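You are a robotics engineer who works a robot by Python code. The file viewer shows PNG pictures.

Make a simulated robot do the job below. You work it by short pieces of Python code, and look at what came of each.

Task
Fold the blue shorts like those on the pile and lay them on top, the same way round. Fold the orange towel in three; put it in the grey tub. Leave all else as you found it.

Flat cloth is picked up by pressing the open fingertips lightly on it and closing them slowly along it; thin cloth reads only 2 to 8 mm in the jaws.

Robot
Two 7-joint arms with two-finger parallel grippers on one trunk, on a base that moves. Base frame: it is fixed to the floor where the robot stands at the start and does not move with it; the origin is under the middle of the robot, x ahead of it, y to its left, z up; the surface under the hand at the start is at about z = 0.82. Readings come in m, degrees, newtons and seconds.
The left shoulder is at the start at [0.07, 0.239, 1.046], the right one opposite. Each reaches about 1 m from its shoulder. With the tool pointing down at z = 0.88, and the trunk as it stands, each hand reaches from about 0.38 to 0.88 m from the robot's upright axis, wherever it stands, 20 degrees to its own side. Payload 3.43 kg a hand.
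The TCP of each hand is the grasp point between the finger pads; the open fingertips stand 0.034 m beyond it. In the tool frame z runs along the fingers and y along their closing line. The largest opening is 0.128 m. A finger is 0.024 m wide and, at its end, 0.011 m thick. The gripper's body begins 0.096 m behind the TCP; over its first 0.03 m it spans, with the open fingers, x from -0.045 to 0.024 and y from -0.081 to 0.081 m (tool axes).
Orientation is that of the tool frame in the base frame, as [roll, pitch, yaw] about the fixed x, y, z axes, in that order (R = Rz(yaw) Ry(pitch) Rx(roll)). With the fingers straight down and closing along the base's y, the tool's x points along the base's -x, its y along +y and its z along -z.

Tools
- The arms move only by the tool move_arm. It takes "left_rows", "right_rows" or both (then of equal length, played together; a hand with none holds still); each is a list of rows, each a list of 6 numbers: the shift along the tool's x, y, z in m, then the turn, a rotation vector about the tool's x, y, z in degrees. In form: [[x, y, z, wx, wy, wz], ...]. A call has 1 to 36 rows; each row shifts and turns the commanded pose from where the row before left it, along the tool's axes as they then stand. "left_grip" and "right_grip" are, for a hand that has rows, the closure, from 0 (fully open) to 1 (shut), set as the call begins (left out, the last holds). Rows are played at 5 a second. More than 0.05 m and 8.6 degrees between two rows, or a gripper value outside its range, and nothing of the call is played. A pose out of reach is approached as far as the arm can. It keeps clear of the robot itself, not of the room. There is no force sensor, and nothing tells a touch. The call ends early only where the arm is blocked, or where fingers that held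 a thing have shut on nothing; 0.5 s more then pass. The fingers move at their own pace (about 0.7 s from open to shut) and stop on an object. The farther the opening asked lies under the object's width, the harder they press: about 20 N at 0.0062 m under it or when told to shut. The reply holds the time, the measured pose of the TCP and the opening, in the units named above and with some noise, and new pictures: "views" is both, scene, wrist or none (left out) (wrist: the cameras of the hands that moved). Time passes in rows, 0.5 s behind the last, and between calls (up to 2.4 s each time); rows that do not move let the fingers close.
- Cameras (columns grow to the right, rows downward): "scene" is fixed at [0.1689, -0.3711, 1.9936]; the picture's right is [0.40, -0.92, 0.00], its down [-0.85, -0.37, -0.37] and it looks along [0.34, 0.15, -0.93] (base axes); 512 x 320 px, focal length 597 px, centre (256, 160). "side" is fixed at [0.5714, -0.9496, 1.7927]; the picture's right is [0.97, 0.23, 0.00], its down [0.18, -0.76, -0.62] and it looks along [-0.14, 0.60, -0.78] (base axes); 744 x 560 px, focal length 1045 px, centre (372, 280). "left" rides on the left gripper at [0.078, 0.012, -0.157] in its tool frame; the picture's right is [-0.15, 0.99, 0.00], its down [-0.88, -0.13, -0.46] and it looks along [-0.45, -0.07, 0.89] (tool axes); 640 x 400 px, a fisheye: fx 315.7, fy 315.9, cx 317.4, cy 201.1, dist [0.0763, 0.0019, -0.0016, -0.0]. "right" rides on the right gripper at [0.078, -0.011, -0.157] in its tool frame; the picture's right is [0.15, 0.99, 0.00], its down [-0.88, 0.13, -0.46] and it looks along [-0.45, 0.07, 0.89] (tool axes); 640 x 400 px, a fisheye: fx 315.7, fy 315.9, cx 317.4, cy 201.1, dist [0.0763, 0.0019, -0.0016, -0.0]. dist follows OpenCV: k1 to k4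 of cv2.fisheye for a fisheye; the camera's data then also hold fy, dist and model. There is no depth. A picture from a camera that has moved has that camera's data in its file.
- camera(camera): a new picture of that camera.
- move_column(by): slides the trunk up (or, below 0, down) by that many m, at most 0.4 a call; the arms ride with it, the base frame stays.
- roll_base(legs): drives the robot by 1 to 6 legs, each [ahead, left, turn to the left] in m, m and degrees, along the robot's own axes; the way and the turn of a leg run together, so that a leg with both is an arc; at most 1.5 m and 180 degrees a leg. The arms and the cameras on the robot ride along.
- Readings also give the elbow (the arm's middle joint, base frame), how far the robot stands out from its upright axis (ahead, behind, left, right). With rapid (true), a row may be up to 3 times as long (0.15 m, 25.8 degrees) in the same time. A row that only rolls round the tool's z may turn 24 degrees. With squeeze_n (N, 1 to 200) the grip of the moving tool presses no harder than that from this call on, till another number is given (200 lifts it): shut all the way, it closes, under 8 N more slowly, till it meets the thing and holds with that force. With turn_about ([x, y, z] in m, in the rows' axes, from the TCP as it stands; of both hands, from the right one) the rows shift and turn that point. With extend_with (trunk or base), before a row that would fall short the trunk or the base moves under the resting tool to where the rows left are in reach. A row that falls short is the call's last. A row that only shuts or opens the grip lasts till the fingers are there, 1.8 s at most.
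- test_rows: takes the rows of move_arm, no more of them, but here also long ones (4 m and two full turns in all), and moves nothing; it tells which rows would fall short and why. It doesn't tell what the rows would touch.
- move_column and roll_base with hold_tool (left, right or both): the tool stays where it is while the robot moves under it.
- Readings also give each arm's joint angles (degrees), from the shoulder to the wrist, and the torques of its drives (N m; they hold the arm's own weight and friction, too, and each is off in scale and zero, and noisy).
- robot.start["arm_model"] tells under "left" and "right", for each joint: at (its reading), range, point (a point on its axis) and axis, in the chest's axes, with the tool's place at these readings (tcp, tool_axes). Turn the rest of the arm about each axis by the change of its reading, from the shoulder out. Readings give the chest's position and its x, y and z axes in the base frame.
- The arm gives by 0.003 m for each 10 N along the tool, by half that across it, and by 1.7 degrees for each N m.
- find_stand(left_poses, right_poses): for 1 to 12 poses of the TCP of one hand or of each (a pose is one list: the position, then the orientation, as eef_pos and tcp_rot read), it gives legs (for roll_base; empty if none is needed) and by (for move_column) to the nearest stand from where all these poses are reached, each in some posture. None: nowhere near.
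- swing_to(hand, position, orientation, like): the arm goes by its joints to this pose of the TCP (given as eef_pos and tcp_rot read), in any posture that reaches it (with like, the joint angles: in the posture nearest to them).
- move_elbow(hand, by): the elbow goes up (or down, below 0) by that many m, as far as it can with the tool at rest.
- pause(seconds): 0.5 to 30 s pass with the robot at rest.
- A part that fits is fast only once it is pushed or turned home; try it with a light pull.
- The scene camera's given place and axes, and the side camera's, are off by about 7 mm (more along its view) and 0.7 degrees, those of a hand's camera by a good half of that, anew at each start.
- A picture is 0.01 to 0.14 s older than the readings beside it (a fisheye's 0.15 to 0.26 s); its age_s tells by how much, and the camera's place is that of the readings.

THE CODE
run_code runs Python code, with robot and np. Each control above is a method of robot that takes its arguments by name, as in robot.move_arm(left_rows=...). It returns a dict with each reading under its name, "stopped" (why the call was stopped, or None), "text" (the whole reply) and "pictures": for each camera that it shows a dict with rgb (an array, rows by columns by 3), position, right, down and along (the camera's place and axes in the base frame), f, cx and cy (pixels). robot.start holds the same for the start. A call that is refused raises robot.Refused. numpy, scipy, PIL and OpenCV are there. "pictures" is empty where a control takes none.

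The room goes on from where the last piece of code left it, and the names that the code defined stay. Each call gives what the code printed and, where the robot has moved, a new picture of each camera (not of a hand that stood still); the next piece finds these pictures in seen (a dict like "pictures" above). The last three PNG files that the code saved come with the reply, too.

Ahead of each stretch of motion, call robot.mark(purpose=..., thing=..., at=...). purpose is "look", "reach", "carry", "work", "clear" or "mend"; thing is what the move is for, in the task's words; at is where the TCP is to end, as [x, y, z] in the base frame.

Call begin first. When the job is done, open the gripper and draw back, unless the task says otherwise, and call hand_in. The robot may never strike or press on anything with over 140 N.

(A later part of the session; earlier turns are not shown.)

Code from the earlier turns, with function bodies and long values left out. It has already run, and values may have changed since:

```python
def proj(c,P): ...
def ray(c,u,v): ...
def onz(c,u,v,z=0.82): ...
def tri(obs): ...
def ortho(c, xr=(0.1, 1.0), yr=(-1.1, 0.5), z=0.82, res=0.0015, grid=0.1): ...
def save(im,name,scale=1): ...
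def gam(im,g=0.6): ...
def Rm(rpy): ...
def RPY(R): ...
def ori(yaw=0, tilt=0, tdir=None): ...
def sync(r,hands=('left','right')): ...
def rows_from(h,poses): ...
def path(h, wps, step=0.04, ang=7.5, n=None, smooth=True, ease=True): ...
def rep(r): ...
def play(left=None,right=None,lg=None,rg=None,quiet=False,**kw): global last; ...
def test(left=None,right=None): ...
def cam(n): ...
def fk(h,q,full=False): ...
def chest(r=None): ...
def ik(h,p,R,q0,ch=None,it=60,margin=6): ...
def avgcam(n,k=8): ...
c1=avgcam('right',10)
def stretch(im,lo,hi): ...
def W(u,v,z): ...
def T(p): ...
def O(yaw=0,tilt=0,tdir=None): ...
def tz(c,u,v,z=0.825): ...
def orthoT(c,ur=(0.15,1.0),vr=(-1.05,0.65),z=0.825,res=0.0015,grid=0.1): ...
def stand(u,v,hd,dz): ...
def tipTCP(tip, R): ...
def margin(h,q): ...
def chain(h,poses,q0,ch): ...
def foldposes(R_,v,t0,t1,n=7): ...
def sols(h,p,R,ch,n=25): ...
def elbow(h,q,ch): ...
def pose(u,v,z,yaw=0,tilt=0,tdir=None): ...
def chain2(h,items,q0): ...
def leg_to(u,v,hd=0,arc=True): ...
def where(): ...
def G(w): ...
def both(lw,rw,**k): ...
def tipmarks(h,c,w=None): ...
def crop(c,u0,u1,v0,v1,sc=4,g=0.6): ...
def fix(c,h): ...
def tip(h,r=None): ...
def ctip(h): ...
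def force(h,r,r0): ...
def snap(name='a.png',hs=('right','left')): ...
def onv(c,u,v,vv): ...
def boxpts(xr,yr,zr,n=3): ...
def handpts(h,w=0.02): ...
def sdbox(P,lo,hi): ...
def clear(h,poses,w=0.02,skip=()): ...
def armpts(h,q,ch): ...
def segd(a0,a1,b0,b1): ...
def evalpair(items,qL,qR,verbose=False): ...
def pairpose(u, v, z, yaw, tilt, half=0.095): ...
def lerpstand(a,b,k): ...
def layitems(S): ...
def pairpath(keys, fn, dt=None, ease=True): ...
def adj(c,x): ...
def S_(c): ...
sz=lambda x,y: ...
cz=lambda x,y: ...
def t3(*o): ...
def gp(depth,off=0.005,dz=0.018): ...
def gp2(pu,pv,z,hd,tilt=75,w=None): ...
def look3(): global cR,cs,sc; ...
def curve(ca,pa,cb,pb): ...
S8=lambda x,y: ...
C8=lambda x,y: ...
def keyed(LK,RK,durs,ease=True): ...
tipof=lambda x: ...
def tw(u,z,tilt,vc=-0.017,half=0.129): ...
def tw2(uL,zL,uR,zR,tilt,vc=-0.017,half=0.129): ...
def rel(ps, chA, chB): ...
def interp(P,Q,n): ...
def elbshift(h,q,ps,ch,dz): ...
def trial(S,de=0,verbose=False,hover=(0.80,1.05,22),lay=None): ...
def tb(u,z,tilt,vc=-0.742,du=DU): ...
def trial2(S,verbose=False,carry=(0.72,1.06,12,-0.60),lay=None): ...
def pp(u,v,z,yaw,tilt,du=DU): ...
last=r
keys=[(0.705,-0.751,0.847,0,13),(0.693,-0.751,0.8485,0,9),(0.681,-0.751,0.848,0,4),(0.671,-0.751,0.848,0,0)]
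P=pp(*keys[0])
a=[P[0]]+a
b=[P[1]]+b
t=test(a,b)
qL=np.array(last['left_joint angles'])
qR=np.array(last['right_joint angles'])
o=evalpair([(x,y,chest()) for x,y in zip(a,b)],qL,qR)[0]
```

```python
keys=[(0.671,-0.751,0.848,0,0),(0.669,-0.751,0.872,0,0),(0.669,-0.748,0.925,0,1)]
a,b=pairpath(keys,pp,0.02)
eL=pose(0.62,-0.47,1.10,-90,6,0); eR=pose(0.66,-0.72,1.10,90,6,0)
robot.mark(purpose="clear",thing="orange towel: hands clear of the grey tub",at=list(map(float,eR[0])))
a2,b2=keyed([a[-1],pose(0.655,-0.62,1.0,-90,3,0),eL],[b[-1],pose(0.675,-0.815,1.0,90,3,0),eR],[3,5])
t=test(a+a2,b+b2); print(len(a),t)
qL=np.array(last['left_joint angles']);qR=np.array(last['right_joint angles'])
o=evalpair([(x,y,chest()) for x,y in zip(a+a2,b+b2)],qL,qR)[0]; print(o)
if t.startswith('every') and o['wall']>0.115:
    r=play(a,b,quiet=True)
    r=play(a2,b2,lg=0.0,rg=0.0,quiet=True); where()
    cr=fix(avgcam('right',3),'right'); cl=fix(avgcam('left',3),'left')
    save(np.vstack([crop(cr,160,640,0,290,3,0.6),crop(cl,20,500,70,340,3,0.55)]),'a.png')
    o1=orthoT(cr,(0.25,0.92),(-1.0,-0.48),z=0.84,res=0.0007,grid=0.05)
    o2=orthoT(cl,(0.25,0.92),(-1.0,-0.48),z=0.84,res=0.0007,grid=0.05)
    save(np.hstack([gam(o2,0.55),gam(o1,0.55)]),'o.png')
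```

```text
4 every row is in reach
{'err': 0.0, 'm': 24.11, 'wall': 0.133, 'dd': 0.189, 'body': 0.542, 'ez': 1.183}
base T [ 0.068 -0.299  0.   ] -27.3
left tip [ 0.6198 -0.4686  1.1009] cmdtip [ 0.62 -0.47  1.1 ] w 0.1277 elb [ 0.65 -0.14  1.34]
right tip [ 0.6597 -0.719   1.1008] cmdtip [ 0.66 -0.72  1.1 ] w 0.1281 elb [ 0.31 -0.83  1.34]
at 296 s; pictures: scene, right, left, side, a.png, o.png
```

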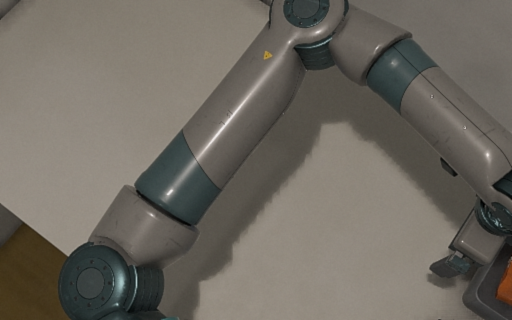

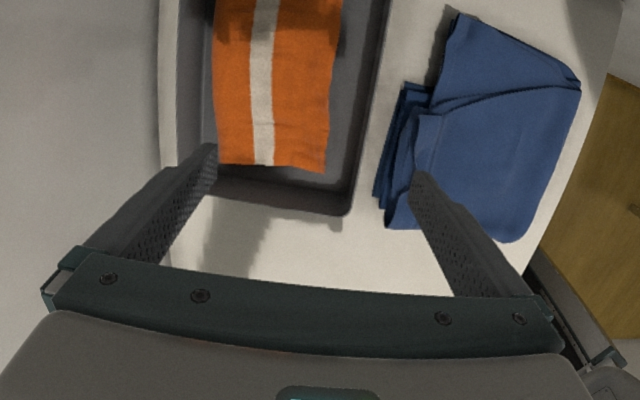

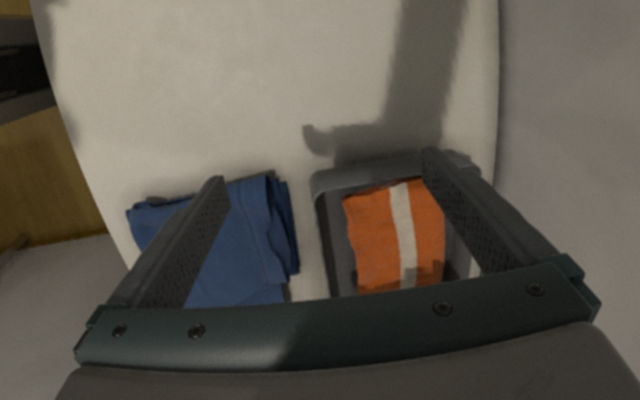

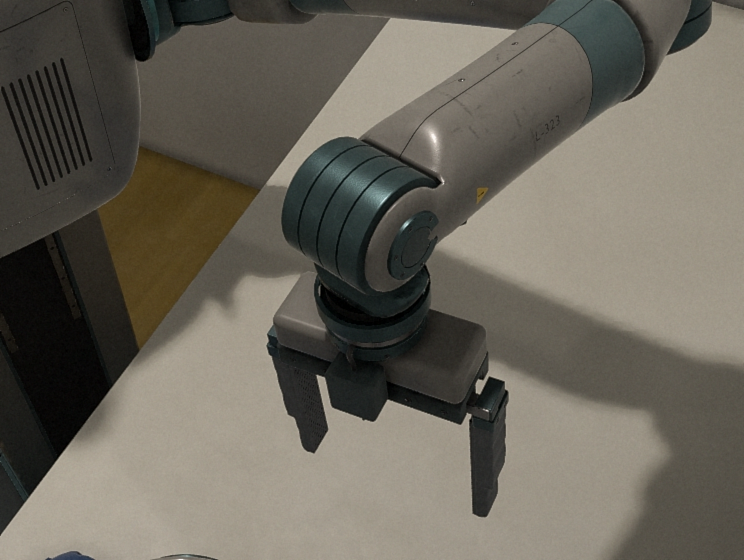

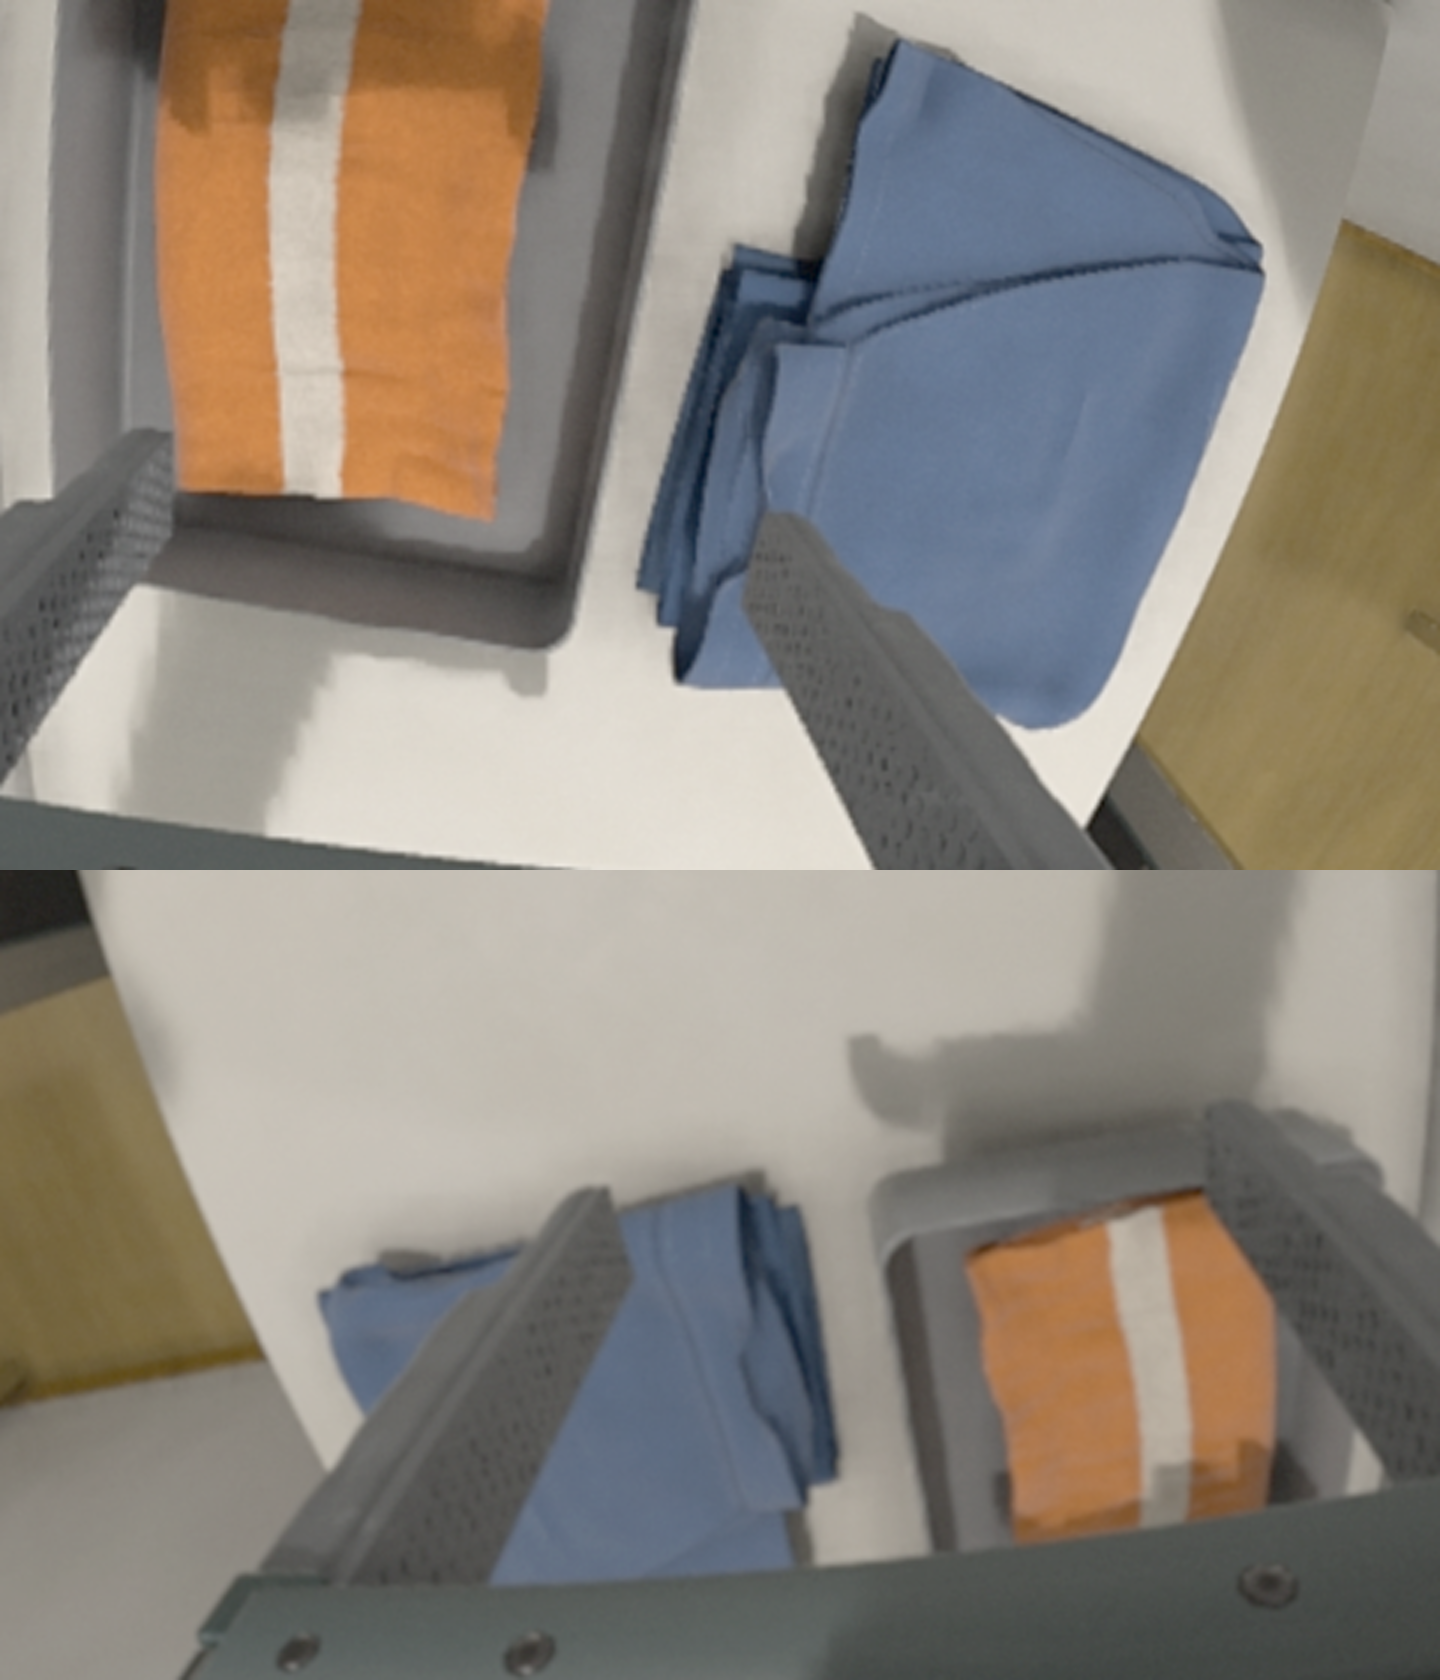

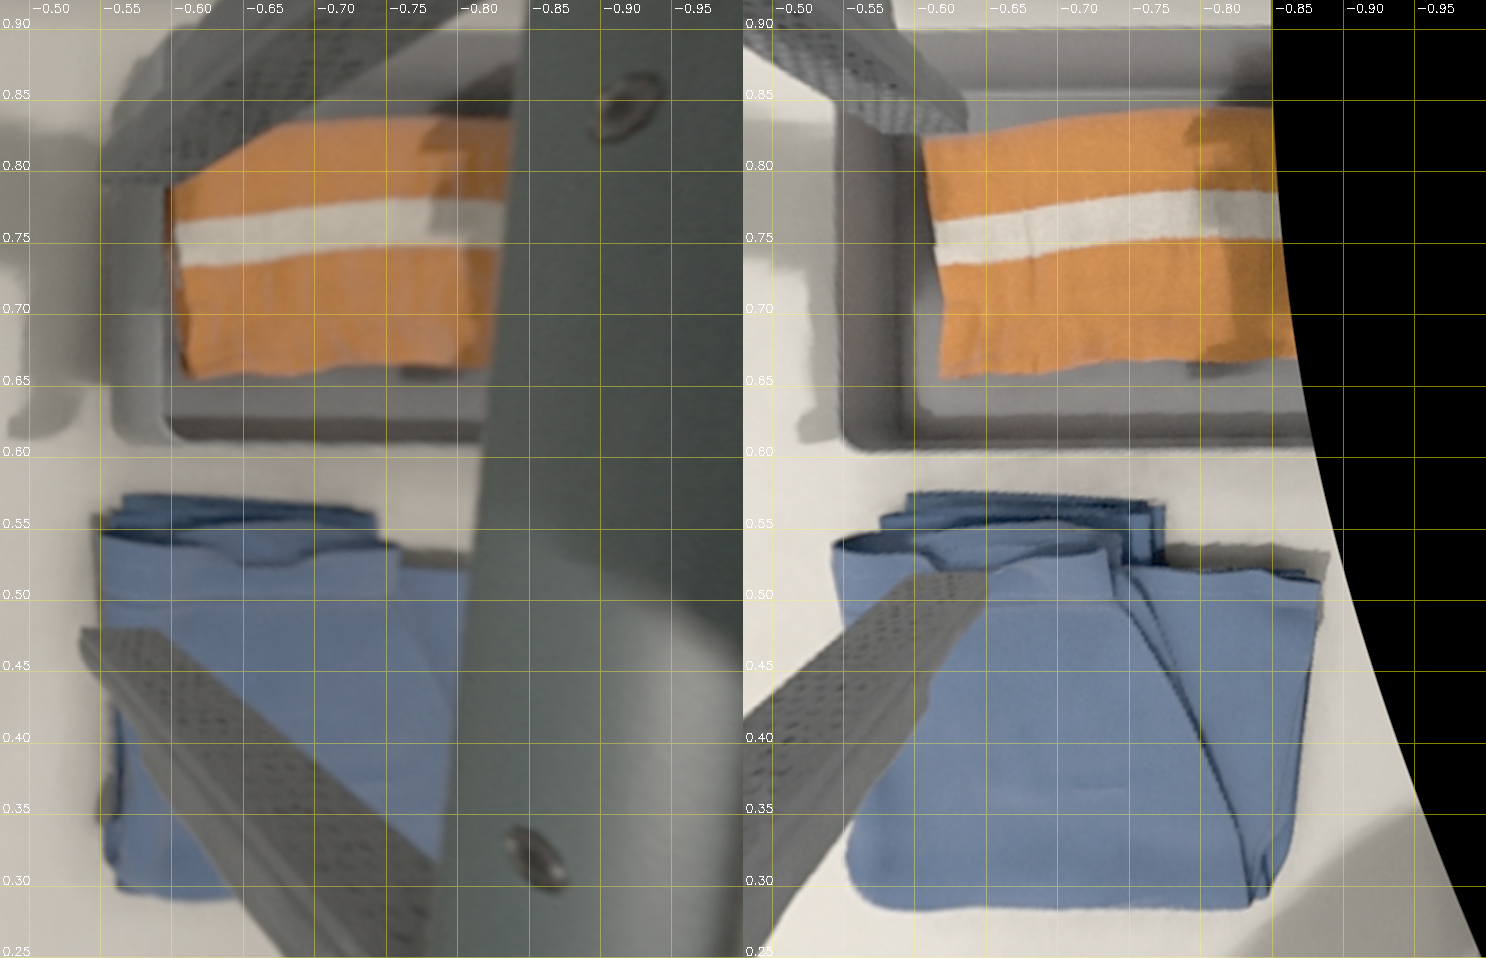

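```python
o1=orthoT(fix(c1,'right'),(0.25,0.65),(-0.95,-0.48),z=0.852,res=0.0007,grid=0.05)
o2=orthoT(cr,(0.25,0.65),(-0.95,-0.48),z=0.872,res=0.0007,grid=0.05)
save(np.hstack([gam(o1,0.6),gam(o2,0.55)]),'o.png')
save(np.hstack([crop(robot.start['pictures']['scene'],412,512,190,320,5),crop(cam('scene'),412,512,190,320,5)]),'a.png')
```

```text
at 296 s; pictures: o.png, a.png
```

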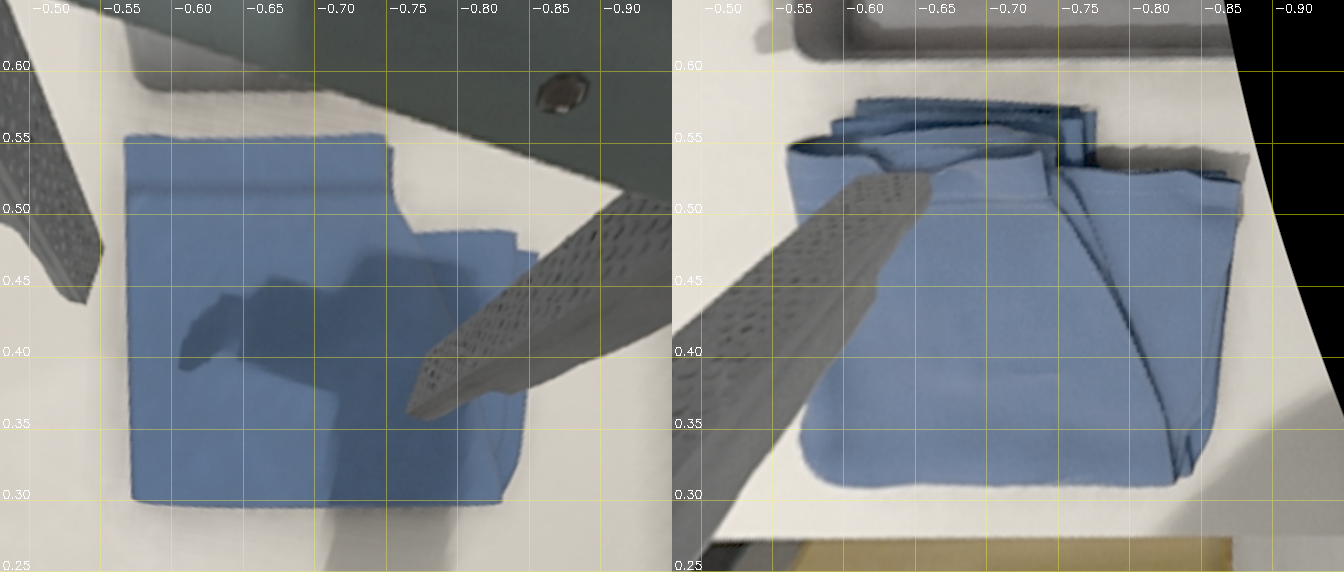

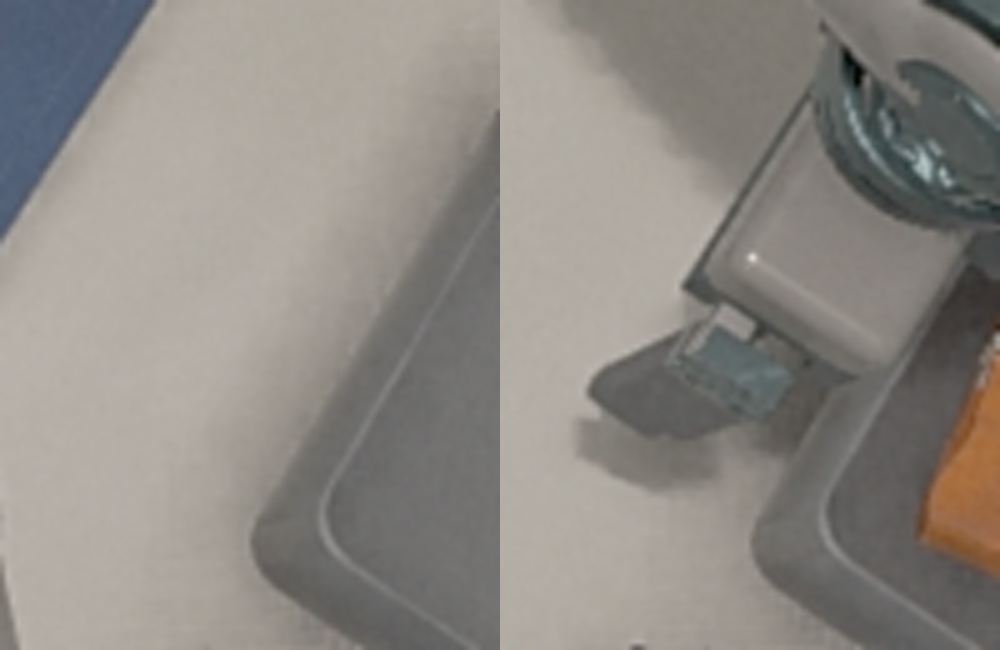

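Request:
hand_in()

```text
Handed in.
```

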